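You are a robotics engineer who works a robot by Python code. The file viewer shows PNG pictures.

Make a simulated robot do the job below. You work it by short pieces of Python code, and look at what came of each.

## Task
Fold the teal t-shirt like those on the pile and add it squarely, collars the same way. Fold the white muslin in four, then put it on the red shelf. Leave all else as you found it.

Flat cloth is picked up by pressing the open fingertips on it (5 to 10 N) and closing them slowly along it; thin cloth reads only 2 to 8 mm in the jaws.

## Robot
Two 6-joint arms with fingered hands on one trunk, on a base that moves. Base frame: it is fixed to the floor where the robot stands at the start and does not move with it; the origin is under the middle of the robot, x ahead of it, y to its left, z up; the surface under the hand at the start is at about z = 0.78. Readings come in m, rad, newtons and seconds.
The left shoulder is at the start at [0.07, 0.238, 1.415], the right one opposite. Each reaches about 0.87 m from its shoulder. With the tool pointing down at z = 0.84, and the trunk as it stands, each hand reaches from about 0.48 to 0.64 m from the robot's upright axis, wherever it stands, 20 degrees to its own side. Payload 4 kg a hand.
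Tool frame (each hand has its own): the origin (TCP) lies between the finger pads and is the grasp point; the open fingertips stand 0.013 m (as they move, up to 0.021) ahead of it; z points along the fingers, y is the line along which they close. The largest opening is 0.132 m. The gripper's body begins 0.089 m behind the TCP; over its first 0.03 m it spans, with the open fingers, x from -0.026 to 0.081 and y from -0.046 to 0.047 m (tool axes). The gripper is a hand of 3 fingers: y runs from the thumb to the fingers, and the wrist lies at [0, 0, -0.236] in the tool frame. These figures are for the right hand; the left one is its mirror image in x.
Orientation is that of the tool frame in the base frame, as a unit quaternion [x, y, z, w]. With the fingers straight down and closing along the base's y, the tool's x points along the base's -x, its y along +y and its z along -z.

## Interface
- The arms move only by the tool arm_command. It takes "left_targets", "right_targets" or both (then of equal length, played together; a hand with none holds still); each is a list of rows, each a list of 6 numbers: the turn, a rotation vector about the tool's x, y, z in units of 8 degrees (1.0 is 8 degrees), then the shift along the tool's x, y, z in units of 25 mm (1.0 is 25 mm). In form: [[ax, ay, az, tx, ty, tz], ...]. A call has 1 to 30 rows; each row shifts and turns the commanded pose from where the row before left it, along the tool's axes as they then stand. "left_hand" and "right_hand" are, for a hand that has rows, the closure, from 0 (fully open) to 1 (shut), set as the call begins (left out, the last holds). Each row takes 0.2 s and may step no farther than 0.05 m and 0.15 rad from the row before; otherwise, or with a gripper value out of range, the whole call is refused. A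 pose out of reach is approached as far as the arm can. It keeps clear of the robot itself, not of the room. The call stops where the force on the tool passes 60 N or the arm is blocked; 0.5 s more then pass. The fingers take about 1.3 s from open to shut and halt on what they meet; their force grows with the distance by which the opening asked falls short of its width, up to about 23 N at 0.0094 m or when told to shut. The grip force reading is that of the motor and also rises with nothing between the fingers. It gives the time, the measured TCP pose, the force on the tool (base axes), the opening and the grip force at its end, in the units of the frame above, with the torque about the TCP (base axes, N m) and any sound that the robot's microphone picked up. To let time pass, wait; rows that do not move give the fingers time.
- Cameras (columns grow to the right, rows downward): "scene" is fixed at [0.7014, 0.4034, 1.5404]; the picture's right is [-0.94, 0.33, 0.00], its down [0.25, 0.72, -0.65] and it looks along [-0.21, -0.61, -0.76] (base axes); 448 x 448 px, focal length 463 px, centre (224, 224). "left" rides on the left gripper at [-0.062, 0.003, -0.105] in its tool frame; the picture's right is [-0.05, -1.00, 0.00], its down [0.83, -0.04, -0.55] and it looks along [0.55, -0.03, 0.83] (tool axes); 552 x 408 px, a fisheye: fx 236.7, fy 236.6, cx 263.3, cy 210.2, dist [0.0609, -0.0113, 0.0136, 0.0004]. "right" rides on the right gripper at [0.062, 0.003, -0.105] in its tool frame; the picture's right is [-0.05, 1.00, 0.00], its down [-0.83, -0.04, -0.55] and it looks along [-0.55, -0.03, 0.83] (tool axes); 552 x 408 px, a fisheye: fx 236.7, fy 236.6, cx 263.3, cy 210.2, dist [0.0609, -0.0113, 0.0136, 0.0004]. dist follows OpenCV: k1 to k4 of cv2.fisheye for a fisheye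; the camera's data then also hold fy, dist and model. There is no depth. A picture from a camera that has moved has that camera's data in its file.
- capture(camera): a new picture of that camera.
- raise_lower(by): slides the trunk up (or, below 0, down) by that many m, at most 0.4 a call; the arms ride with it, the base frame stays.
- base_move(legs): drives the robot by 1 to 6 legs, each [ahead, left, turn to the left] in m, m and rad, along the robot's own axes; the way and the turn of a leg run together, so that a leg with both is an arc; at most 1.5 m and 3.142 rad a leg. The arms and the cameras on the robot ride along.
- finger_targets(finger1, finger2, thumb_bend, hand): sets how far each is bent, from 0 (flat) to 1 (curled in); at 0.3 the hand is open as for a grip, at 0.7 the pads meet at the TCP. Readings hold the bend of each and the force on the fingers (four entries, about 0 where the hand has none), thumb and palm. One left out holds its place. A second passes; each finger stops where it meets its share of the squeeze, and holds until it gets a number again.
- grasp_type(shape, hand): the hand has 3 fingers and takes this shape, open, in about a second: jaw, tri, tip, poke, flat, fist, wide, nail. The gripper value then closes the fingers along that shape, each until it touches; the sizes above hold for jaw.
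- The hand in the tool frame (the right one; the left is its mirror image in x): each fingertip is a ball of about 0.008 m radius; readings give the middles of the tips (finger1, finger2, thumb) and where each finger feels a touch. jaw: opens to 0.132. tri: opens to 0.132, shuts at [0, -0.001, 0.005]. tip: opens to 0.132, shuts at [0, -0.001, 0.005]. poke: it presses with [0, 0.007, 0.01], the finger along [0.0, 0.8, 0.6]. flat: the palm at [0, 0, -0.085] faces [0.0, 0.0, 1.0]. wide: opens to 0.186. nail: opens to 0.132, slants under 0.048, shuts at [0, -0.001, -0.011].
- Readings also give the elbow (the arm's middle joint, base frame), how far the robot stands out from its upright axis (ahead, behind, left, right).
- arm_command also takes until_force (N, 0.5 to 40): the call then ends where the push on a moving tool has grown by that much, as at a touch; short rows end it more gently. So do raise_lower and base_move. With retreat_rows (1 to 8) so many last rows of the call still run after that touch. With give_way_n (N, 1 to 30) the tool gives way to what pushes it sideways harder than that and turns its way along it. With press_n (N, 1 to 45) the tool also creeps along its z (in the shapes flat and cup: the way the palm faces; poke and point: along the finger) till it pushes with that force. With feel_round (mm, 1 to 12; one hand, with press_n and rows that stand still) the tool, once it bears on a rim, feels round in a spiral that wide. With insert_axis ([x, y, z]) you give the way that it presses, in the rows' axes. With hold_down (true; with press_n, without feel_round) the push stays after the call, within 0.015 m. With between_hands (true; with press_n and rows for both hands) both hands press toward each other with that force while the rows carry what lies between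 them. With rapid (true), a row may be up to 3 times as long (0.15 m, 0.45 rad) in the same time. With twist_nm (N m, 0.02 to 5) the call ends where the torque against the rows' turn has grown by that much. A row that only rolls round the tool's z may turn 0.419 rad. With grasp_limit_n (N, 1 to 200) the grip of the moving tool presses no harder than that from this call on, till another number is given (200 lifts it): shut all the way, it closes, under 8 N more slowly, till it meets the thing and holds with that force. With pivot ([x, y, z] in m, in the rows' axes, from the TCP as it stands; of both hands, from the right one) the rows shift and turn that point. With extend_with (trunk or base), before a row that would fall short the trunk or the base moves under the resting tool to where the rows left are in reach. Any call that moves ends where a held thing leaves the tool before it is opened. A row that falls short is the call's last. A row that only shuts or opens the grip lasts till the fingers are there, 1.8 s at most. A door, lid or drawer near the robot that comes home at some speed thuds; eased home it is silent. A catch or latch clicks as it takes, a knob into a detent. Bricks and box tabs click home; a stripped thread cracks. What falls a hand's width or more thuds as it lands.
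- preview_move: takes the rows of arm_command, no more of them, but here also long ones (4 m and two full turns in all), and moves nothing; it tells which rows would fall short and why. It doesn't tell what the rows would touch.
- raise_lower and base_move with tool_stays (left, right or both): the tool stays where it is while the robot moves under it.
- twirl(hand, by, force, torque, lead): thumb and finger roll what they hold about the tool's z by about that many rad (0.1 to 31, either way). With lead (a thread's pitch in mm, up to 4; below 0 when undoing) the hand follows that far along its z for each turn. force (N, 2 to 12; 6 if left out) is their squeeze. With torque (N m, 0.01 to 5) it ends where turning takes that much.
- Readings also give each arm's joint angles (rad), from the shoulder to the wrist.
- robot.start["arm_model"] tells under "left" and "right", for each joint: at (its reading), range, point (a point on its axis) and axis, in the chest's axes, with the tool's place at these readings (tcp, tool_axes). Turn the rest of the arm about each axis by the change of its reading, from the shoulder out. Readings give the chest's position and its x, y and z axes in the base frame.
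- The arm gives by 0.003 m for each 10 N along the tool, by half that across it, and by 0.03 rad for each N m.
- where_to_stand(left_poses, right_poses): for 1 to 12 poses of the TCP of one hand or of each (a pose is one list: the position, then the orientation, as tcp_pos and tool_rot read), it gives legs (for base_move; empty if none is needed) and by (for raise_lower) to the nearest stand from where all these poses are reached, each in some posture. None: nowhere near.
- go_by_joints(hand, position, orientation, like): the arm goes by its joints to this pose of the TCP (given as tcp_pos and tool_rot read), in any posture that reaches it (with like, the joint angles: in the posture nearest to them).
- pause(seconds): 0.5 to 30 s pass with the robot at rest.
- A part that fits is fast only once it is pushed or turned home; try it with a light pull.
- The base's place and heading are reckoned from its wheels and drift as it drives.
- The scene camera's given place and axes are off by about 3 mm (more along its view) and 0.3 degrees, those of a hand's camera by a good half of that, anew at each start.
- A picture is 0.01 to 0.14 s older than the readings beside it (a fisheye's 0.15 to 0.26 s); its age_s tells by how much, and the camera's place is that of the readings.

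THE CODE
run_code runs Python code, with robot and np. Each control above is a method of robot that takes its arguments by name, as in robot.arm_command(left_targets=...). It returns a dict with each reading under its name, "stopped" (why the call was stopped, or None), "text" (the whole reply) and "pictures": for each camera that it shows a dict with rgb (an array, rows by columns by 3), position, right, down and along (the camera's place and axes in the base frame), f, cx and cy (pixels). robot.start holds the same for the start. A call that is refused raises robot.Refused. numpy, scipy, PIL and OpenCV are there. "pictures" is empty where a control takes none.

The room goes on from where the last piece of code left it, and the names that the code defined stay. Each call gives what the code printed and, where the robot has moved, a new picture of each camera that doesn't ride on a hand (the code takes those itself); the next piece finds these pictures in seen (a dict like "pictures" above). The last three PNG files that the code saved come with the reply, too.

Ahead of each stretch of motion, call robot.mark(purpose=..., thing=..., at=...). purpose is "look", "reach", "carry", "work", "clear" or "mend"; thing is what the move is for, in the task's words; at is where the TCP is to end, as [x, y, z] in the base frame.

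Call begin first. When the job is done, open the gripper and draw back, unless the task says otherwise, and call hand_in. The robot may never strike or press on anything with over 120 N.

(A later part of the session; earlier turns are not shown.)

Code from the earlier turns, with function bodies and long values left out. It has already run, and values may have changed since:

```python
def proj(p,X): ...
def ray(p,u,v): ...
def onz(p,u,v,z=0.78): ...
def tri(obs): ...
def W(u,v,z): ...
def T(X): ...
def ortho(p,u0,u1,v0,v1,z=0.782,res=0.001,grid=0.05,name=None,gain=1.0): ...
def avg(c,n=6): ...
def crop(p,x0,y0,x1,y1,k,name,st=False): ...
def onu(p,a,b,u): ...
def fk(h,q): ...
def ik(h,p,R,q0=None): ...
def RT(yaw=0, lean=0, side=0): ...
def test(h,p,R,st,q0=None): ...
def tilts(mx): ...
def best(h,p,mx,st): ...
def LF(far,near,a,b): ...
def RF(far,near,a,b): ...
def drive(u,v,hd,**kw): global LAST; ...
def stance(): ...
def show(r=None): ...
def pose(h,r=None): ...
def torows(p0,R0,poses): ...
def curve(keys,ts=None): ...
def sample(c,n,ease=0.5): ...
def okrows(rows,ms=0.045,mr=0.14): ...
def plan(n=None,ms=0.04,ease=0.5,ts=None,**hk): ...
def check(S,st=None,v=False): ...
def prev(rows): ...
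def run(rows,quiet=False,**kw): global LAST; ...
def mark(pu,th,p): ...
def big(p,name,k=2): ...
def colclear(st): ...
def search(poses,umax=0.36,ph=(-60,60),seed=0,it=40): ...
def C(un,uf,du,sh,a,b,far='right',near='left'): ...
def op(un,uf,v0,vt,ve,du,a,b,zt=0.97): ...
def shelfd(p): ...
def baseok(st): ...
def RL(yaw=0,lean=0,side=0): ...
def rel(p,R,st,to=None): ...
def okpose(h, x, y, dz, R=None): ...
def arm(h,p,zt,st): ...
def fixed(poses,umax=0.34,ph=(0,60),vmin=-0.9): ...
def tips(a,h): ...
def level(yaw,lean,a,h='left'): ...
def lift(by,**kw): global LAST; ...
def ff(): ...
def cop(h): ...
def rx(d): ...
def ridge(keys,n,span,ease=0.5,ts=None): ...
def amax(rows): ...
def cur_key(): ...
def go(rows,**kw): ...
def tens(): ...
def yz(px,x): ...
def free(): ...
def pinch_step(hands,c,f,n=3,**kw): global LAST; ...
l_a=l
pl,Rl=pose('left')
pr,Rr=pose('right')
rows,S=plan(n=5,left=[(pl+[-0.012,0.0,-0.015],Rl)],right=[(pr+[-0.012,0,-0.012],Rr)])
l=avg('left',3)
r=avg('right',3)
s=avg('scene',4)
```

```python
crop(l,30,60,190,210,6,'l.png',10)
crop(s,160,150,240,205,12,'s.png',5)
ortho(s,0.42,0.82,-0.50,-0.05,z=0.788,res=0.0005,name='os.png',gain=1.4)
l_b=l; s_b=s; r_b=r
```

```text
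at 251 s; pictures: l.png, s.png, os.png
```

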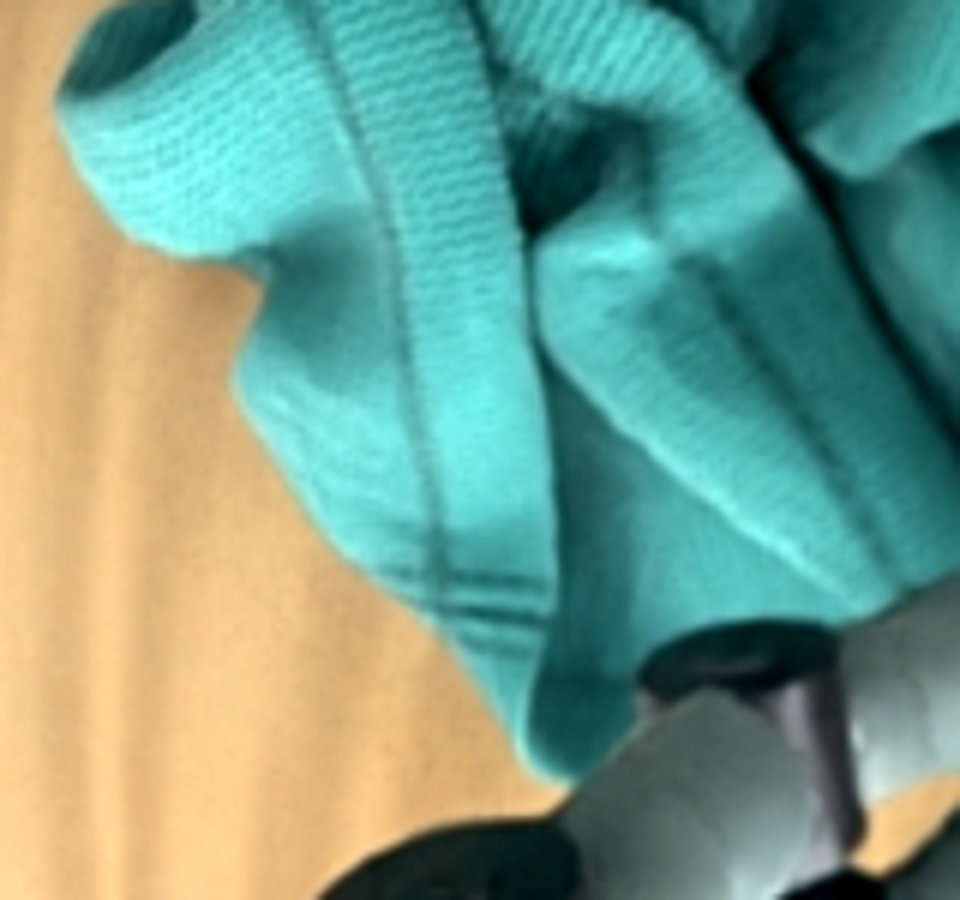

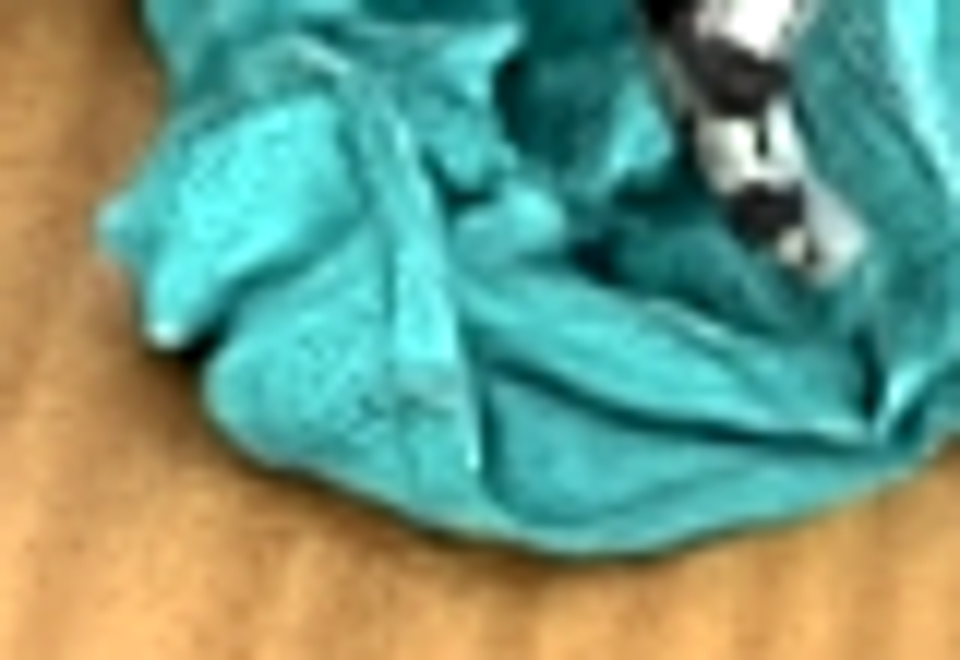

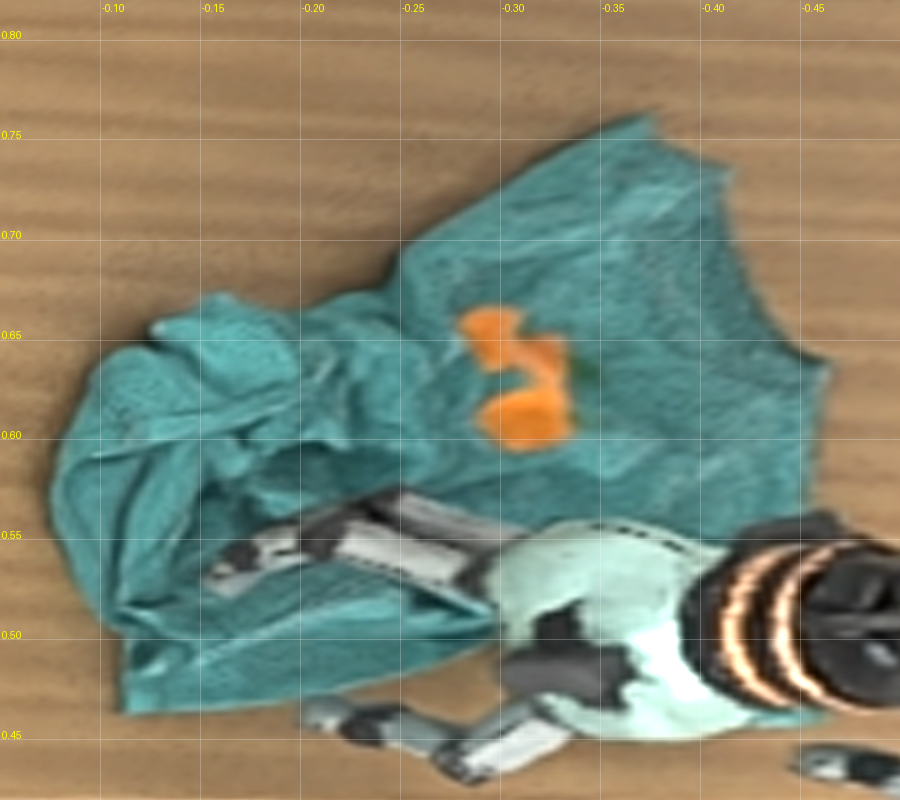

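```python
def t3(*obs):
    X,e=tri(obs); print(np.round(T(X),4),np.round(e,4)); return T(X)
t3((l,120.3,162.5),(s,198.3,183.3))
t3((l,102,160.7),(s,192.4,183.7))
t3((l,120.3,162.5),(l_a,283/2,329/2))
t3((l,102,160.7),(l_a,251/2,325/2))
print('far crease');t3((l,30+560/6,60+775/6),(s,160+510/12,150+530/12))
print('hem edge further up'); t3((l,30+525/6,60+260/6),(s,160+440/12,150+240/12))
```

```text
[ 0.591  -0.0973  0.8022] [0.0029 0.0029]
[ 0.6044 -0.0931  0.8042] [0.0024 0.0024]
[ 0.5934 -0.0865  0.7887] [0.0014 0.0014]
[ 0.602  -0.0912  0.8035] [0.0013 0.0013]
far crease
[ 0.5826 -0.0714  0.7959] [0.0006 0.0006]
hem edge further up
[ 0.6006 -0.1385  0.8049] [0.001 0.001]
at 251 s; pictures: none, as the robot has not moved
```

```python
PL=np.array([0.612,-0.093,0.797]); PR=np.array([0.727,-0.365,0.80])
poses=[('left',PL,RL(0)),('right',PR,RL(-62)),('left',PL+[0,0,0.07],RL(0)),('right',PR+[0,0,0.07],RL(-62))]
st1=fixed(poses,ph=(-1,1),vmin=-0.5)
st2=fixed(poses,ph=(-30,40),vmin=-0.5)
def layposes(t0,t1):
    out=[]
    for a in np.linspace(0,1,6):
        tl=t0+(t1-t0)*a
        out+=[('left',np.array([0.84-0.45*a,-0.025,1.21-0.37*a]),RL(-90,0,tl)),('right',np.array([0.84-0.385*a,-0.415,1.14-0.335*a]),RL(-90,0,tl))]
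    return out
for t0,t1 in [(50,0),(60,0),(70,-10),(40,-10)]:
    print(t0,t1); fixed(layposes(t0,t1),ph=(-0.1,0.1),vmin=-0.4)
```

```text
[ 0.104  -0.2879  1.287   0.9976] [0.012 0.004 0.004 0.004 0.08  0.088 0.339]
[ 0.108  -0.4669  1.2589 22.7621] [0.036 0.036 0.037 0.037 0.08  0.231 0.289]
50 0
[ 0.0136 -0.2308  1.4694  0.0815] [0.041 0.023 0.067 0.056 0.031 0.035 0.024 0.023 0.023 0.025 0.028 0.031
 0.257 0.149 0.431]
60 0
[ 0.002  -0.2308  1.47    0.0997] [0.045 0.024 0.058 0.058 0.028 0.031 0.024 0.024 0.024 0.026 0.03  0.034
 0.25  0.161 0.443]
70 -10
[ 0.0012 -0.2304  1.4638  0.0486] [0.053 0.027 0.048 0.047 0.027 0.027 0.024 0.024 0.028 0.03  0.037 0.024
 0.241 0.161 0.444]
40 -10
[ 0.0373 -0.2308  1.4698  0.086 ] [0.04  0.026 0.075 0.055 0.038 0.043 0.026 0.026 0.026 0.028 0.032 0.036
 0.256 0.126 0.408]
at 251 s; pictures: none, as the robot has not moved
```

```python
def mm(poses,st): return min(arm(h,p,R[:,2],np.array(st))['m'] for h,p,R in poses)
poses=[('left',PL,RL(0,0,-10)),('right',PR,RL(-62)),('left',PL+[0,0,0.06],RL(0,0,-10)),('right',PR+[0,0,0.06],RL(-62))]
for u in (0.08,0.10,0.12,0.14):
  for v in (-0.23,-0.25,-0.27):
    a=max((mm(poses,(u,v,z,0)),z) for z in np.arange(1.2,1.47,0.01))
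    b=max((mm(layposes(t0,t1),(u,v,z,0)),z,t0,t1) for z in np.arange(1.35,1.471,0.02) for t0 in (30,40,50) for t1 in (0,-10,-20))
    print(u,v,np.round(a,3),np.round(b,3))
print(robot.start['text'][:1500])
```

```text
0.08 -0.23 [0.001 1.26 ] [  0.025   1.47   30.    -20.   ]
0.08 -0.25 [-0.003  1.26 ] [  0.005   1.47   30.    -20.   ]
0.08 -0.27 [-0.005  1.25 ] [ -0.014   1.47   30.    -20.   ]
0.1 -0.23 [-0.001  1.3  ] [  0.02   1.47  30.   -20.  ]
0.1 -0.25 [0.008 1.28 ] [  0.     1.47  30.   -20.  ]
0.1 -0.27 [0.004 1.28 ] [ -0.019   1.47   30.    -20.   ]
0.12 -0.23 [-0.001  1.34 ] [  0.015   1.47   30.    -20.   ]
0.12 -0.25 [0.013 1.31 ] [ -0.005   1.47   30.    -20.   ]
0.12 -0.27 [-0.    1.33] [ -0.024   1.47   30.    -20.   ]
0.14 -0.23 [-0.001  1.37 ] [  0.01   1.47  30.   -20.  ]
0.14 -0.25 [0.003 1.36 ] [ -0.01   1.47  30.   -20.  ]
0.14 -0.27 [-0.009  1.38 ] [ -0.029   1.47   30.    -20.   ]
clock: 0.0
left_tcp_pos: [0.5448, 0.2367, 0.929]
left_tool_rot: [0.001, 1.0, 0.001, 0.0]
left_force: [0.0, 0.0, 0.0]
left_moment: [0.0, 0.0, 0.0]
left_width: 0.1318
left_grip_force: 0.0
left_shape: jaw
left_bend: [0.3, 0.3, 0.3]
left_finger forces: [0.0, 0.0, 0.1, 0.0, 0.0, 0.1]
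left_fingertips: [[-0.0117, 0.0742, 0.0057], [0.0124, 0.0735, 0.0051], [-0.0005, -0.0754, 0.004]]
left_joint angles: [0.417, 0.0, 0.0, 1.351, 0.0, -1.765, 1.569]
left_elbow: [0.227, 0.238, 1.134]
right_tcp_pos: [0.3305, -0.4348, 0.9834]
right_tool_rot: [0.0, 1.0, 0.002, -0.001]
right_force: [0.0, 0.0, 0.0]
right_moment: [0.0, 0.0, 0.0]
right_width: 0.1318
right_grip_force: 0.0
right_shape: jaw
right_bend: [0.3, 0.3, 0.3]
right_finger forces: [0.1, 0.0, 0.1, 0.0, 0.1, 0.0]
right_fingertips: [[0.0119, 0.074, 0.0053], [-0.0127, 0.0742, 0.0045], [0.0001, -0.0749, 0.0041]]
right_joint angles: [-0.567, 1.445, 0.0, 2.061, 1.182, -1.131, -1.028]
right_elbow: [0.074, -0.556, 1.366]
trunk travel left (down, up): [-0.861, 0.079]
robot x, y, heading: [-0.0031, -0.0004, 0.002]
stands out: [0.63, 0.24, 0.32, 0.63]
chest position: [0.0029, -0.0015, 1.415]
chest axes: [[1.0, 0.0, -0.0021], [0.0, 1.0, 0.001], [0.0021, -0.001, 1.0]]
at 251 s; pictures: none, as the robot has not moved
```

```python
st=np.array([0.115,-0.247,1.31,0.0])
HL=(PL+[0,0,0.065],RL(0,0,-10)); HR=(PR+[0,0,0.065],RL(-62))
a=rel(*HL,st); b=rel(*HR,st)
pl,Rl=pose('left'); pr,Rr=pose('right')
rows,S=plan(ms=0.03,left=[a],right=[b]); check(S)
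mark('reach','teal t-shirt',HL[0])
go(rows,left_hand=0.62,right_hand=0.6)
drive(st[0],st[1],0); lift(st[2]-stance()[2])
l=avg('left',4); r=avg('right',4); big(l,'l.png'); big(r,'r.png')
```

```text
left n 11 min margin 0.002 reach 0.046 q1 -0.20 q5 1.91 shelf wrist 0.414 elbow 0.723
right n 11 min margin -0.004 reach 0.043 q1 -0.22 q5 1.67 shelf wrist 0.353 elbow 0.656
t 254.0 stopped None stance [-0.0744 -0.276   1.373   0.3109]
  left [ 0.4212 -0.1192  0.9254] F [0.3, 0.7, -0.3] w 0.0502 g 0.1 q [ 0.28 -0.13  0.    1.65  0.06 -1.92  1.63]
  right [ 0.5373 -0.3913  0.9274] F [0.5, 0.3, 0.8] w 0.053 g 0.1 q [ 0.71 -0.23  0.    0.97 -0.18 -1.69 -0.35]
t 256.3 stopped None stance [ 0.1121 -0.2436  1.373  -0.1475]
  left [ 0.6112 -0.0926  0.925 ] F [0.1, 0.3, -0.4] w 0.0502 g 0.0 q [ 0.28 -0.13  0.    1.65  0.06 -1.92  1.63]
  right [ 0.7256 -0.3651  0.9277] F [0.4, -0.1, 0.8] w 0.053 g 0.0 q [ 0.7  -0.23  0.    0.98 -0.18 -1.69 -0.36]
t 257.6 stopped None stance [ 0.112  -0.2436  1.3096 -0.1475]
  left [ 0.6115 -0.0927  0.8626] F [0.0, 0.2, -0.2] w 0.0502 g 0.1 q [ 0.29 -0.13  0.    1.65  0.06 -1.92  1.63]
  right [ 0.7259 -0.3651  0.865 ] F [0.7, -0.1, 0.8] w 0.053 g 0.1 q [ 0.71 -0.23  0.    0.98 -0.18 -1.69 -0.36]
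at 258 s; pictures: scene, l.png, r.png
```

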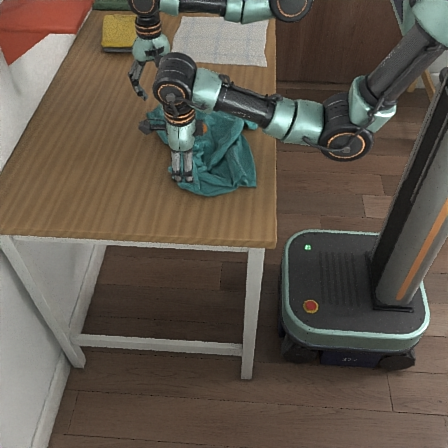

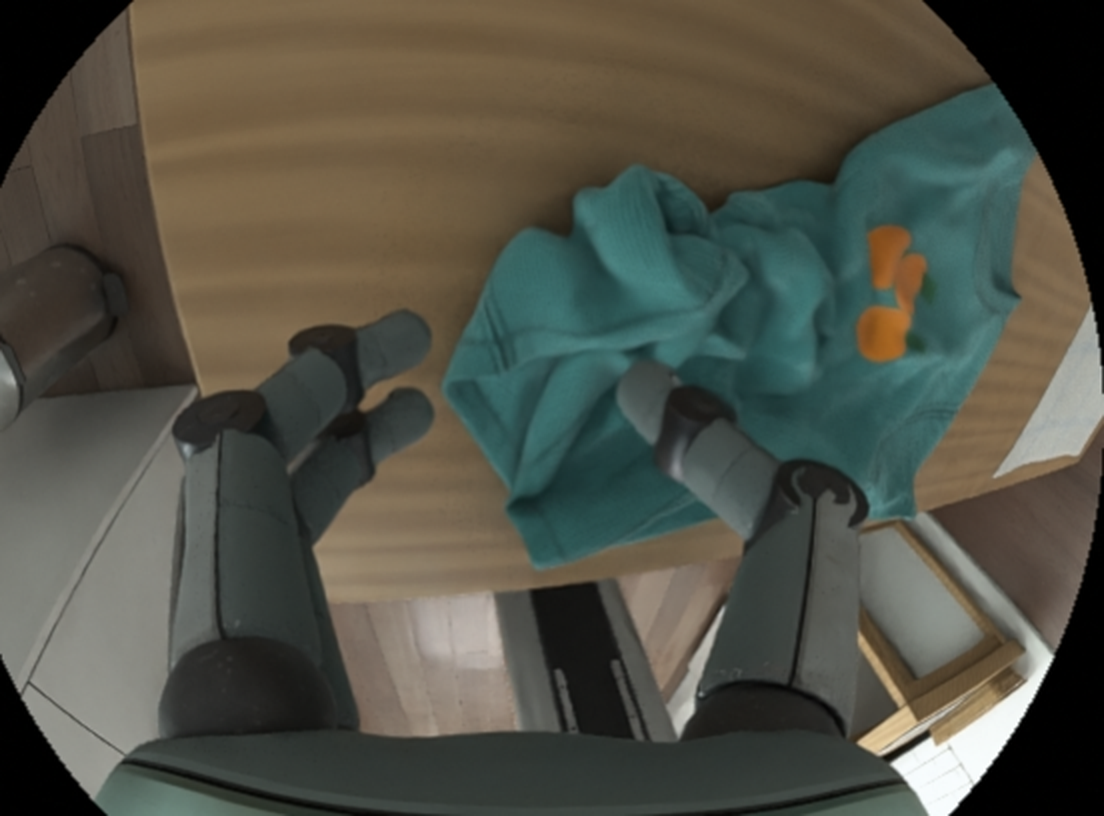

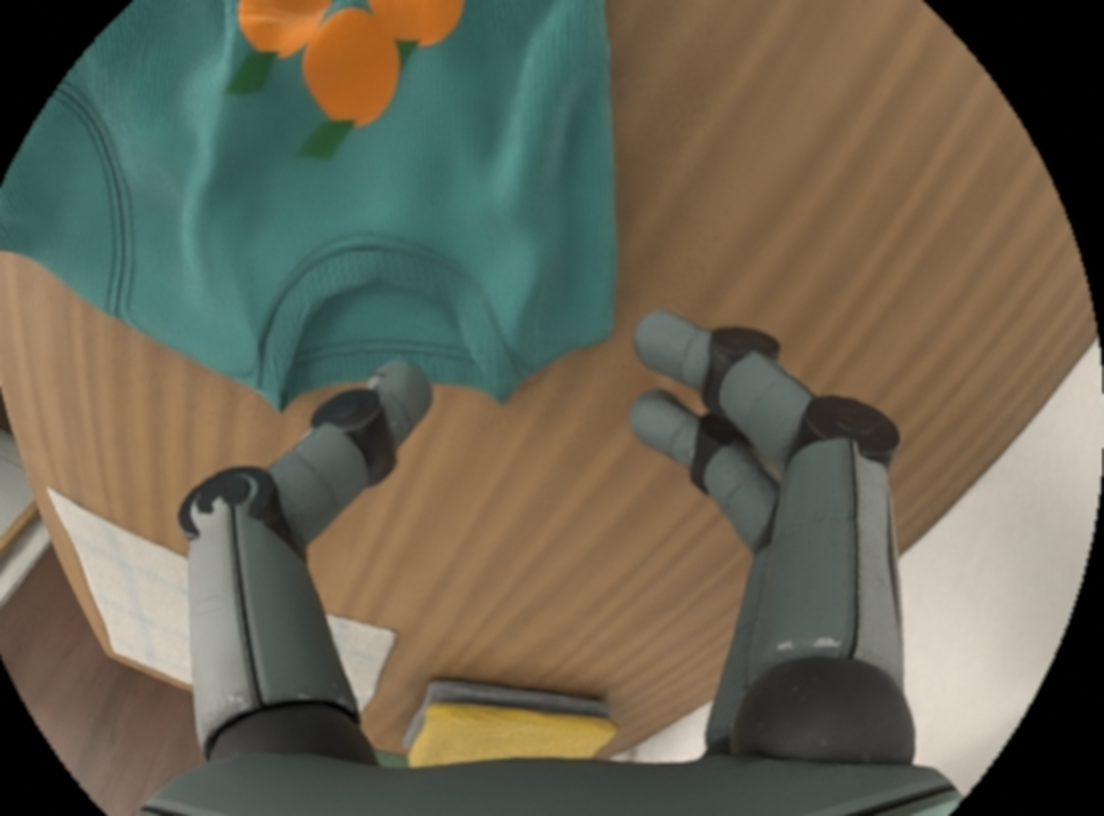

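```python
ortho(l,0.52,0.72,-0.22,-0.02,z=0.802,res=0.00025,grid=0.02,name='ol.png',gain=1.4)
ortho(r,0.58,0.82,-0.48,-0.22,z=0.79,res=0.0003,grid=0.02,name='or.png',gain=1.3)
t3((l,508/2,368/2),(l_b,120.3,162.5)); t3((l,497/2,335/2),(l_b,102,160.7))
l_c=l; r_c=r
```

```text
[ 0.5865 -0.098   0.8043] [0.001 0.001]
[ 0.6008 -0.0931  0.8051] [0.0009 0.0009]
at 258 s; pictures: ol.png, or.png
```

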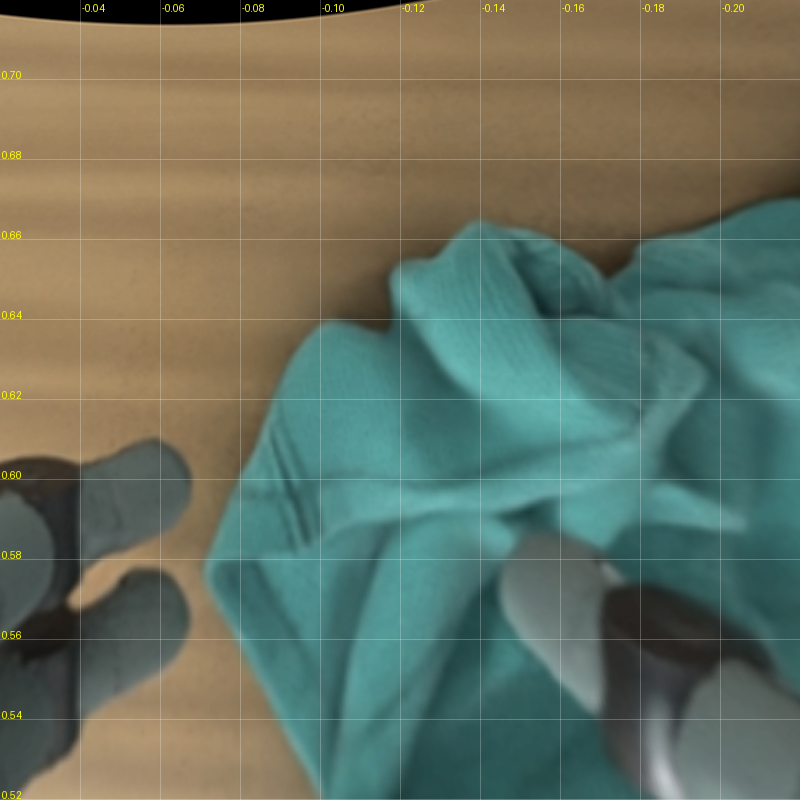

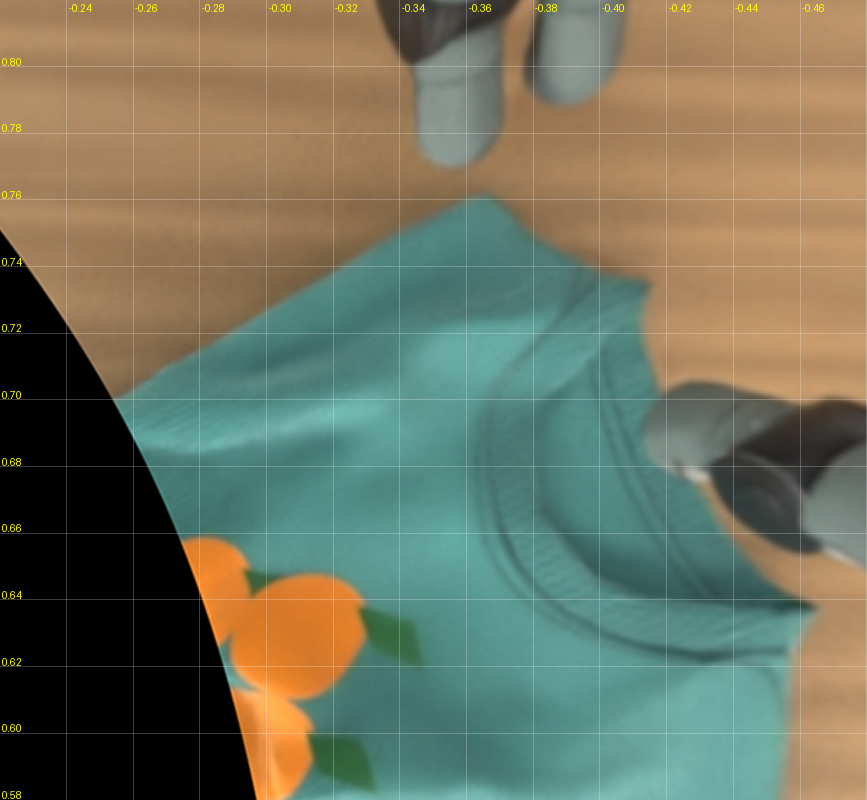

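```python
PL=np.array([0.605,-0.088,0.802]); PR=np.array([0.729,-0.358,0.806])
RLl=RL(-5,0,-7); RRr=RL(-61,0,-4)
rows,S=plan(ms=0.02,left=[(PL+[0,0,0.025],RLl),(PL,RLl)],right=[(PR+[0,0,0.025],RRr),(PR,RRr)]); check(S)
mark('reach','teal t-shirt',PL)
go(rows,left_hand=0.62,right_hand=0.65); ff()
l=avg('left',3); r=avg('right',3); big(l,'l.png'); big(r,'r.png')
```

```text
left n 4 min margin 0.008 reach 0.128 q1 -0.15 q5 1.88 shelf wrist 0.364 elbow 0.629
right n 4 min margin -0.008 reach -0.000 q1 -0.22 q5 1.62 shelf wrist 0.128 elbow 0.428
t 259.6 stopped None stance [ 0.112  -0.2436  1.3096 -0.1475]
  left [ 0.6039 -0.0875  0.8017] F [-0.5, 0.5, 0.1] w 0.0502 g 0.0 q [ 0.24 -0.14  0.    1.52 -0.01 -1.76  1.51]
  right [ 0.7286 -0.3581  0.8051] F [0.5, -0.1, 0.9] w 0.0471 g 0.0 q [ 0.9  -0.22  0.    0.45 -0.16 -1.43 -0.3 ]
  left fingers [0.0, 0.0, 0.0, 0.0, 0.0, 0.0] tips [[-0.0117, 0.0327, 0.0048], [0.0127, 0.033, 0.0057], [0.0003, -0.0336, 0.004]] tipz [0.7929 0.792  0.8019]
  right fingers [0.0, 0.1, 0.1, 0.0, 0.0, 0.1] tips [[0.012, 0.0312, 0.0051], [-0.0126, 0.0307, 0.005], [0.0002, -0.0324, 0.0044]] tipz [0.7977 0.7978 0.8031]
at 260 s; pictures: scene, l.png, r.png
```

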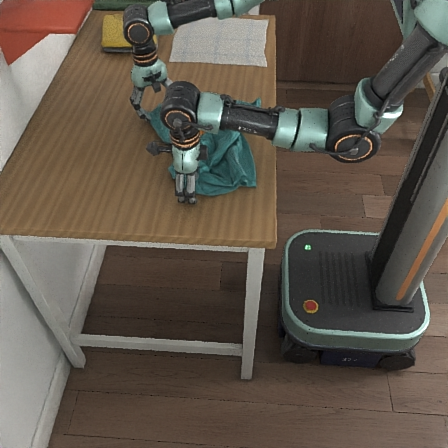

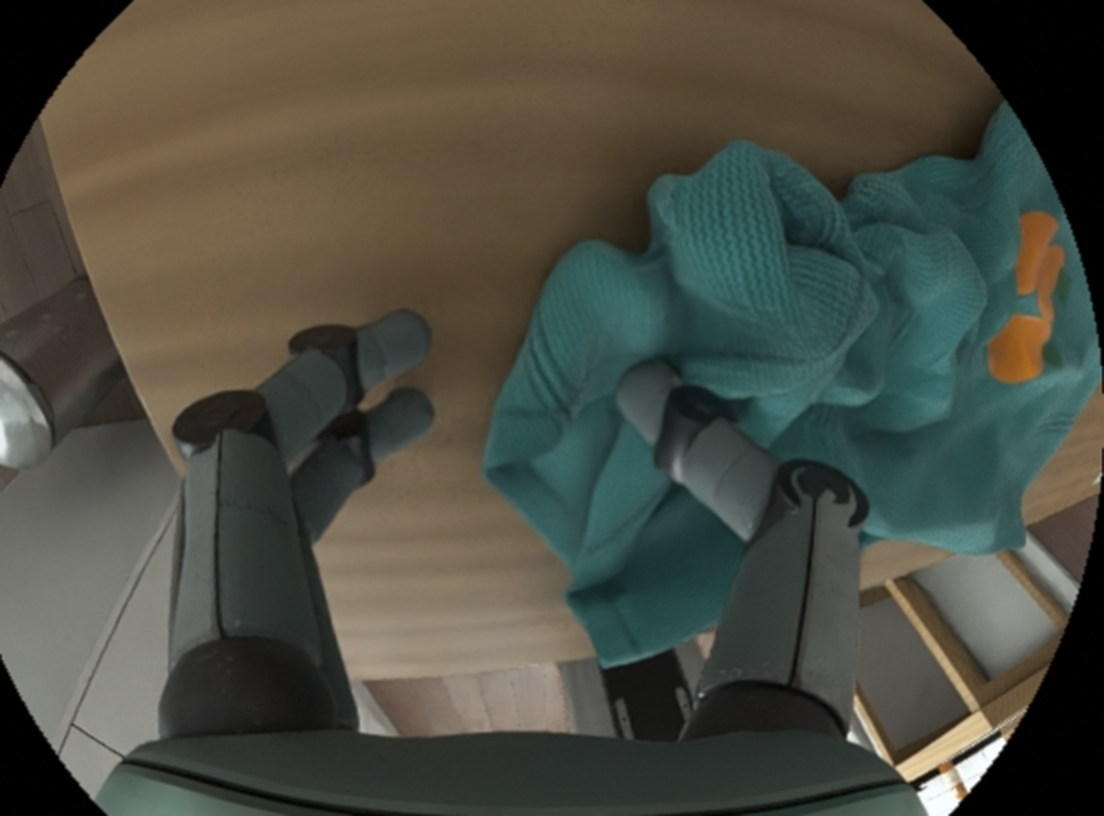

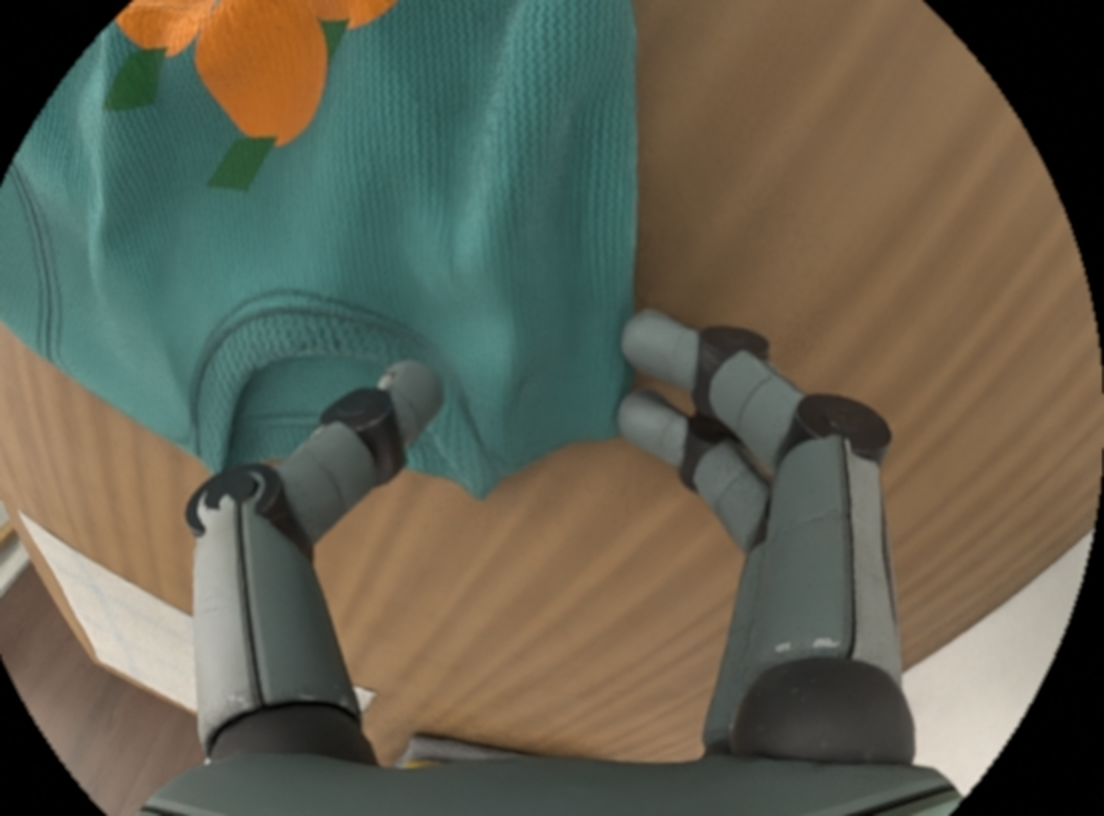

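```python
mark('work','teal t-shirt',(0.729,-0.358,0.798))
pl,Rl=pose('left'); pr,Rr=pose('right')
rows,S=plan(n=3,left=[(pl+[0,0,-0.003],Rl)],right=[(pr+[0,0,-0.004],Rr)])
run(rows,left_hand=0.78,right_hand=0.65); ff()
pinch_step(['right'],0.65,5,n=3)
pinch_step(['right'],0.78,5,n=2)
l=avg('left',3); r=avg('right',3); big(l,'l.png'); big(r,'r.png')
```

```text
t 260.7 stopped None stance [ 0.112  -0.2436  1.3096 -0.1475]
  left [ 0.6039 -0.0875  0.7984] F [-0.1, 0.0, -0.1] w 0.0295 g 0.0 q [ 0.24 -0.13  0.    1.51 -0.01 -1.75  1.51]
  right [ 0.7287 -0.3582  0.8019] F [0.7, 0.0, 1.2] w 0.0471 g 0.0 q [ 0.91 -0.22  0.    0.41 -0.16 -1.4  -0.3 ]
  left fingers [0.0, 0.0, 0.1, 0.0, 0.1, 0.0] tips [[-0.0112, 0.0208, 0.0032], [0.0119, 0.0212, 0.0047], [0.0001, -0.0212, 0.0029]] tipz [0.7927 0.7911 0.7981]
  right fingers [0.0, 0.0, 0.0, 0.0, 0.0, 0.0] tips [[0.012, 0.0312, 0.0051], [-0.0126, 0.0307, 0.005], [0.0002, -0.0324, 0.0044]] tipz [0.7945 0.7947 0.7999]
t 261.8 stopped None stance [ 0.112  -0.2436  1.3096 -0.1475]
  left [ 0.6039 -0.0875  0.7984] F [-0.1, 0.5, -0.2] w 0.0288 g 0.0 q [ 0.24 -0.13  0.    1.51 -0.01 -1.75  1.51]
  right [ 0.7291 -0.3578  0.7985] F [0.3, -0.1, 0.7] w 0.0471 g 0.0 q [ 0.93 -0.22  0.    0.36 -0.16 -1.37 -0.29]
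  left fingers [0.1, 0.0, 0.0, 0.1, 0.0, 0.0] tips [[-0.0116, 0.0214, 0.005], [0.0116, 0.0215, 0.0048], [0.0, -0.0234, 0.004]] tipz [0.7908 0.791  0.7973]
  right fingers [0.0, 0.0, 0.0, 0.0, 0.0, 0.0] tips [[0.012, 0.0312, 0.0051], [-0.0126, 0.0307, 0.005], [0.0002, -0.0324, 0.0044]] tipz [0.7911 0.7913 0.7965]
t 264.1 stopped None stance [ 0.112  -0.2436  1.3096 -0.1475]
  left [ 0.6036 -0.0874  0.7985] F [0.0, 0.7, -0.3] w 0.0288 g 0.1 q [ 0.24 -0.13  0.    1.51 -0.01 -1.75  1.51]
  right [ 0.7294 -0.3576  0.7947] F [0.6, 0.2, 5.8] w 0.0198 g 0.5 q [ 1.   -0.22  0.    0.22 -0.14 -1.3  -0.28]
  left fingers [0.0, 0.1, 0.0, 0.1, 0.0, 0.1] tips [[-0.0116, 0.0214, 0.005], [0.0116, 0.0215, 0.0048], [0.0, -0.0234, 0.004]] tipz [0.7909 0.7911 0.7974]
  right fingers [0.8, 1.5, 0.1, 0.1, 0.0, 0.0] tips [[0.0121, 0.0148, 0.0043], [-0.0121, 0.0156, 0.0043], [0.0, -0.016, 0.0029]] tipz [0.7893 0.7893 0.793 ]
at 264 s; pictures: scene, l.png, r.png
```

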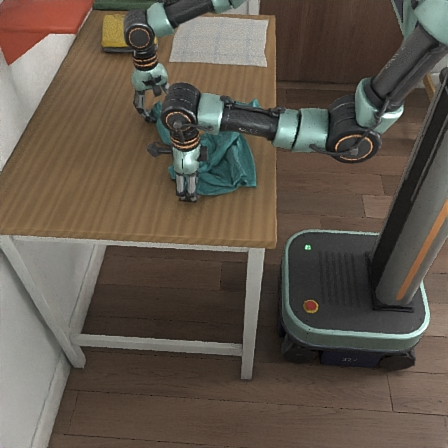

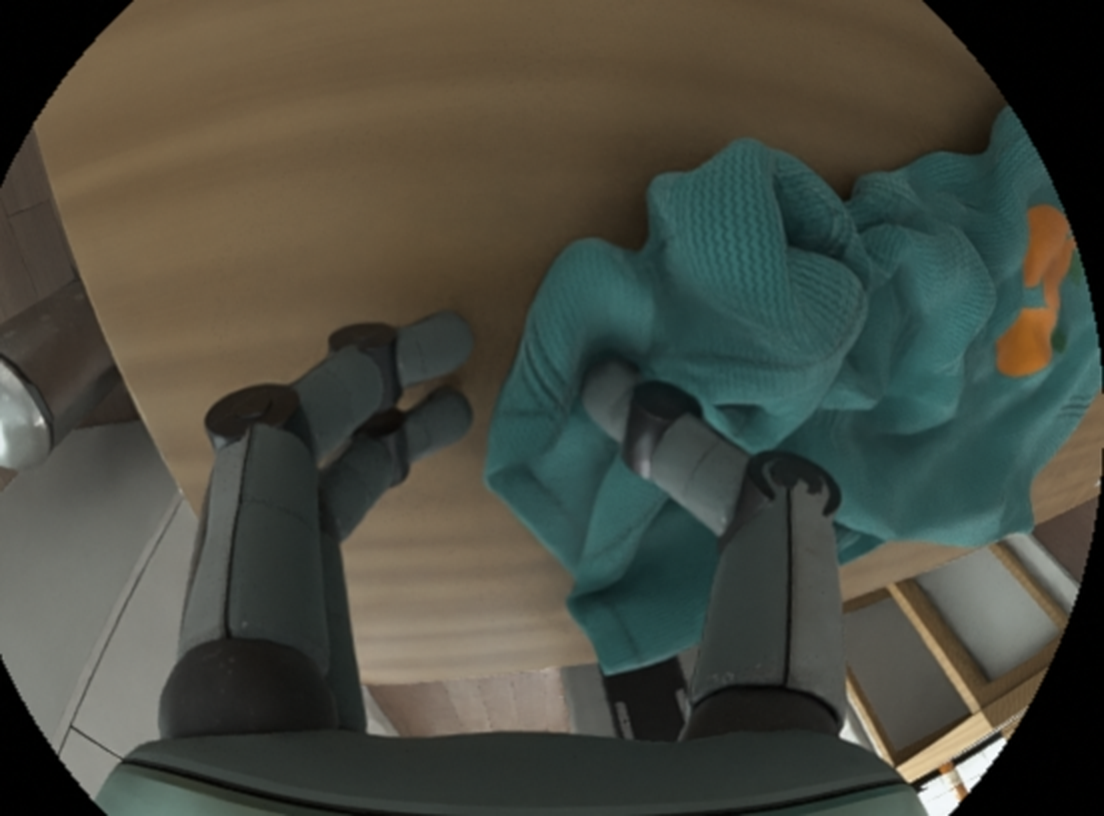

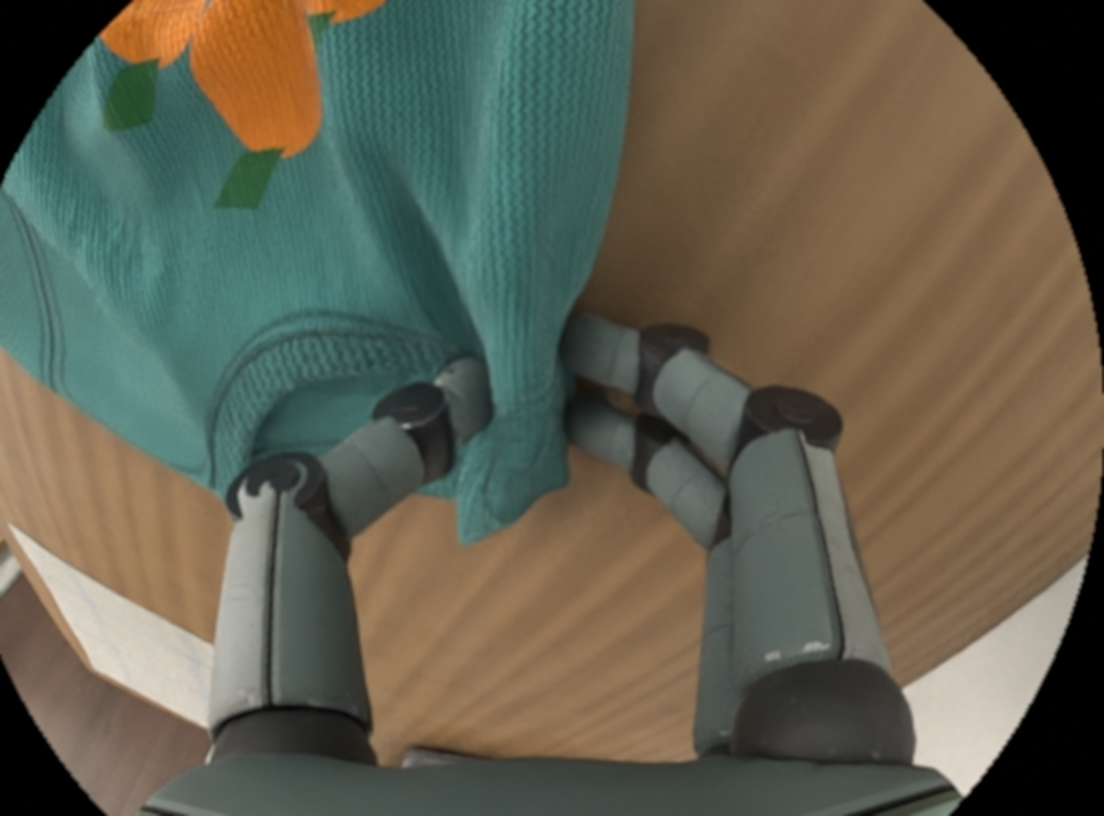

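```python
pl,Rl=pose('left'); pr,Rr=pose('right')
rows,S=plan(n=4,left=[(pl+[0,-0.006,-0.0025],Rl)],right=[(pr+[0,0,0.0005],Rr)])
run(rows,left_hand=0.86,right_hand=1.0); ff()
l=avg('left',3); big(l,'l0.png')
LAST=robot.arm_command(left_targets=[[0]*6]*3,left_hand=1.0); show(); ff()
l=avg('left',3); r=avg('right',3); big(l,'l.png'); big(r,'r.png')
```

```text
t 265.3 stopped None stance [ 0.112  -0.2436  1.3096 -0.1475]
  left [ 0.6043 -0.0938  0.7958] F [0.1, 0.0, 0.1] w 0.0158 g 2.4 q [ 0.24 -0.15  0.    1.49 -0.02 -1.74  1.52]
  right [ 0.7284 -0.3585  0.7938] F [-0.2, 0.0, 4.0] w 0.0139 g 13.7 q [ 0.96 -0.22  0.    0.28 -0.15 -1.33 -0.29]
  left fingers [0.1, 0.0, 0.0, 0.0, 0.1, 0.0] tips [[-0.0113, 0.0132, 0.0039], [0.0119, 0.012, 0.004], [0.0001, -0.0126, 0.0025]] tipz [0.7903 0.7903 0.7949]
  right fingers [0.0, 0.1, 0.1, 0.0, 0.1, 0.0] tips [[0.0122, 0.011, 0.0046], [-0.0124, 0.0113, 0.0028], [0.0002, -0.0097, 0.0001]] tipz [0.7884 0.7902 0.7944]
t 266.9 stopped None stance [ 0.112  -0.2436  1.3096 -0.1475]
  left [ 0.6043 -0.0939  0.7961] F [-0.2, 0.2, 0.0] w 0.0062 g 13.6 q [ 0.24 -0.15  0.    1.49 -0.02 -1.74  1.52]
  right [ 0.7283 -0.3584  0.7938] F [0.1, -0.1, 4.1] w 0.0139 g 13.6 q [ 0.96 -0.22  0.    0.28 -0.15 -1.33 -0.29]
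  left fingers [0.0, 0.0, 0.0, 0.0, 0.0, 0.0] tips [[-0.0119, 0.0077, 0.003], [0.0125, 0.007, 0.0031], [0.0004, -0.0055, 0.0003]] tipz [0.7922 0.7922 0.7965]
  right fingers [0.0, 0.1, 0.0, 0.0, 0.1, 0.0] tips [[0.0122, 0.011, 0.0046], [-0.0124, 0.0113, 0.0028], [0.0002, -0.0097, 0.0001]] tipz [0.7884 0.7902 0.7944]
at 267 s; pictures: scene, l0.png, l.png, r.png
```

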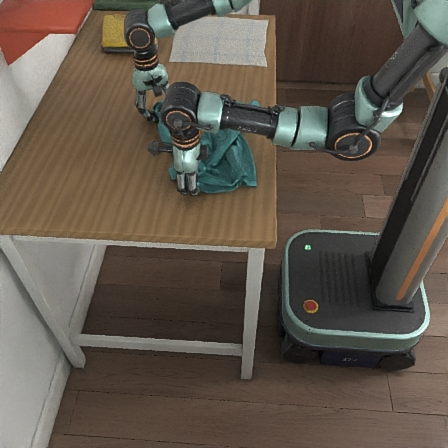

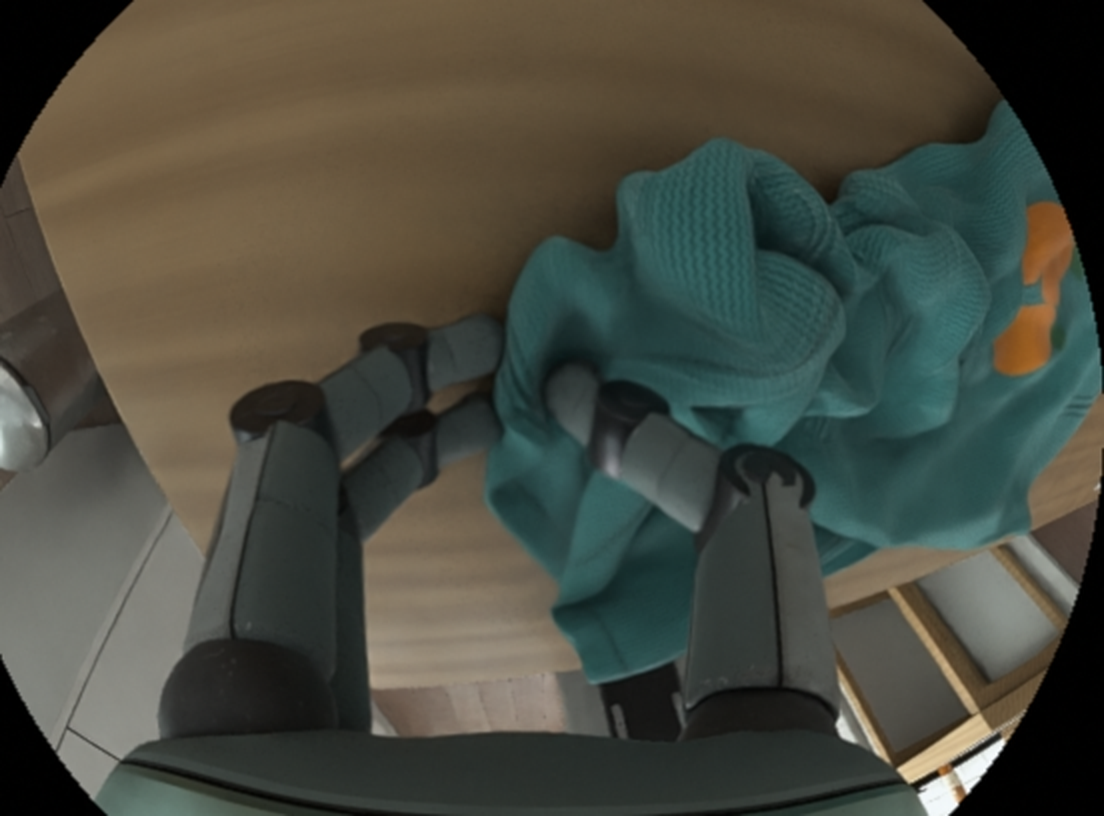

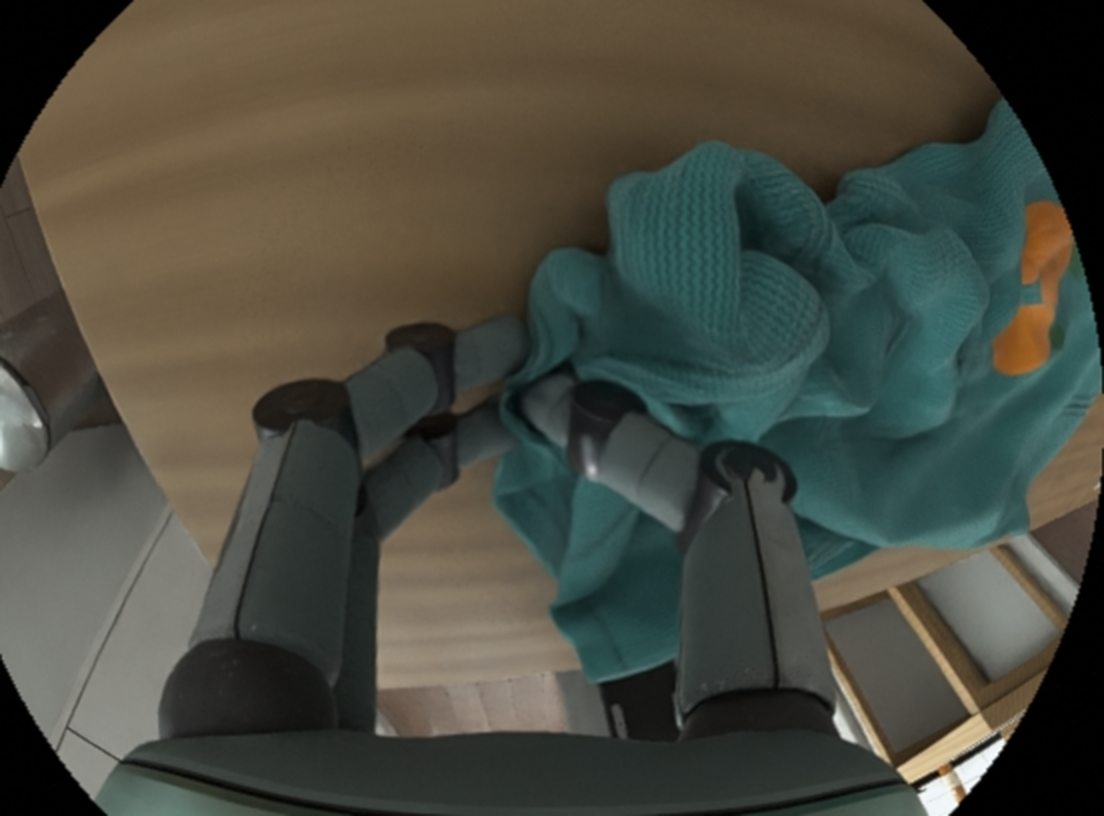

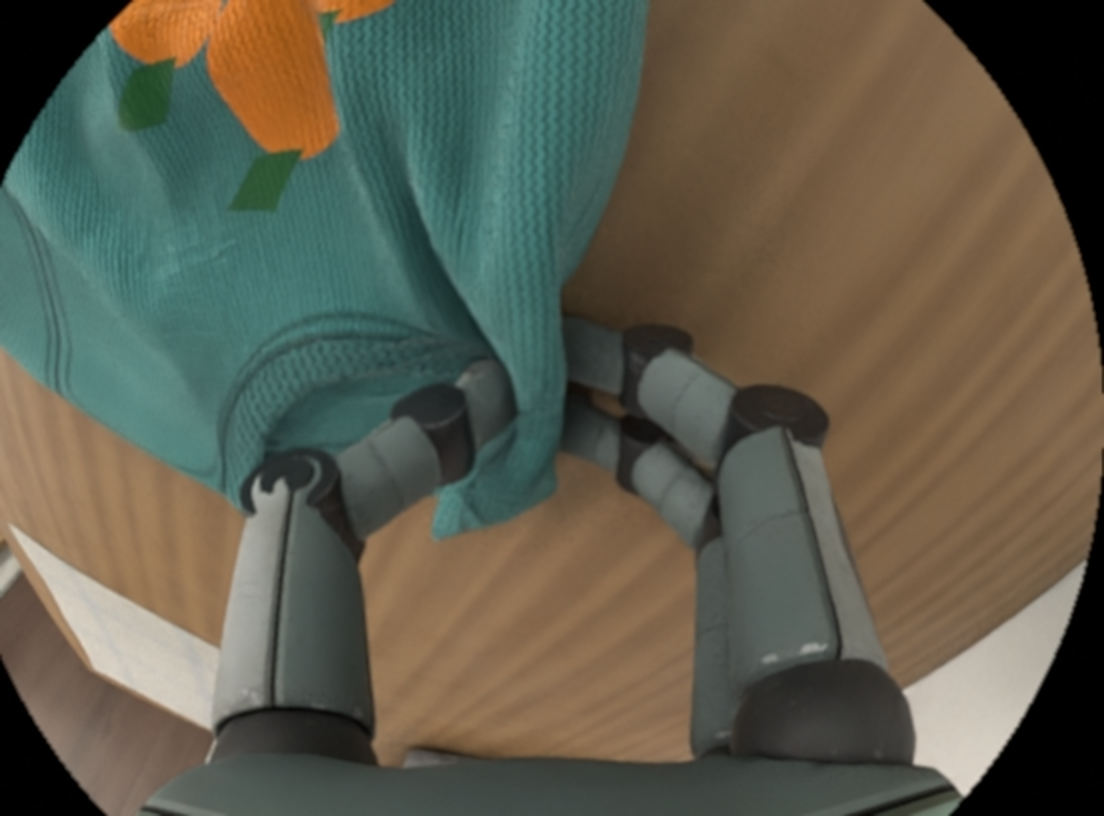

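```python
mark('work','teal t-shirt',(0.80,-0.05,1.21))
lift(1.475-stance()[2])
pl,Rl=pose('left'); pr,Rr=pose('right')
rows,S=plan(ms=0.03,left=[((0.68,-0.06,1.10),RL(-55,0,15)),((0.80,-0.05,1.225),RL(-90,0,42))],right=[((0.745,-0.39,1.06),RL(-78,0,20)),((0.80,-0.42,1.155),RL(-90,0,42))]); check(S)
print([round(float(np.linalg.norm(a[0]-b[0])),3) for a,b in zip(S['left'],S['right'])])
go(rows)
l=avg('left',3); r=avg('right',3); big(l,'l.png'); big(r,'r.png'); s=avg('scene',3); big(s,'s.png')
```

```text
t 269.8 stopped None stance [ 0.112  -0.2436  1.4745 -0.1475]
  left [ 0.6055 -0.0936  0.9601] F [-0.3, 0.4, -0.5] w 0.004 g 13.8 q [ 0.24 -0.15  0.    1.49 -0.02 -1.74  1.52]
  right [ 0.7299 -0.3577  0.9572] F [0.4, 0.1, 0.7] w 0.0139 g 14.1 q [ 0.98 -0.22  0.    0.25 -0.15 -1.31 -0.28]
left n 16 min margin -0.030 reach 0.127 q1 -0.27 q5 1.86 shelf wrist 0.390 elbow 0.585
right n 16 min margin -0.006 reach 0.002 q1 -0.20 q5 1.55 shelf wrist 0.201 elbow 0.498
[0.296, 0.3, 0.305, 0.311, 0.317, 0.323, 0.329, 0.335, 0.341, 0.348, 0.354, 0.359, 0.365, 0.37, 0.373, 0.377]
Traceback (most recent call last):
  File "code93", line 6, in <module>
    go(rows)
    ~~^^^^^^
  File "code41", line 4, in go
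    assert t.startswith('every'),t[:500]
           ~~~~~~~~~~~~^^^^^^^^^
AssertionError: left hand would fall short: row 2, 3, 4, 5, 6, 7, 8 (row 2: the arm would meet the robot's body; short by 0.005 m and 0.035 rad; another posture of the arm reaches the last pose; with extend_with the robot looks for a place from which the rows are in reach)
left fingertips at the last pose, as now bent (base frame): [[0.717, -0.372, 1.227], [0.727, -0.35, 1.227], [0.713, -0.357, 1.221]]
right fingertips at the last pose, as now bent (base frame): [[0.585, -0.692, 1.161], [0.575, -0.714, 1.161],
at 270 s; pictures: scene
```

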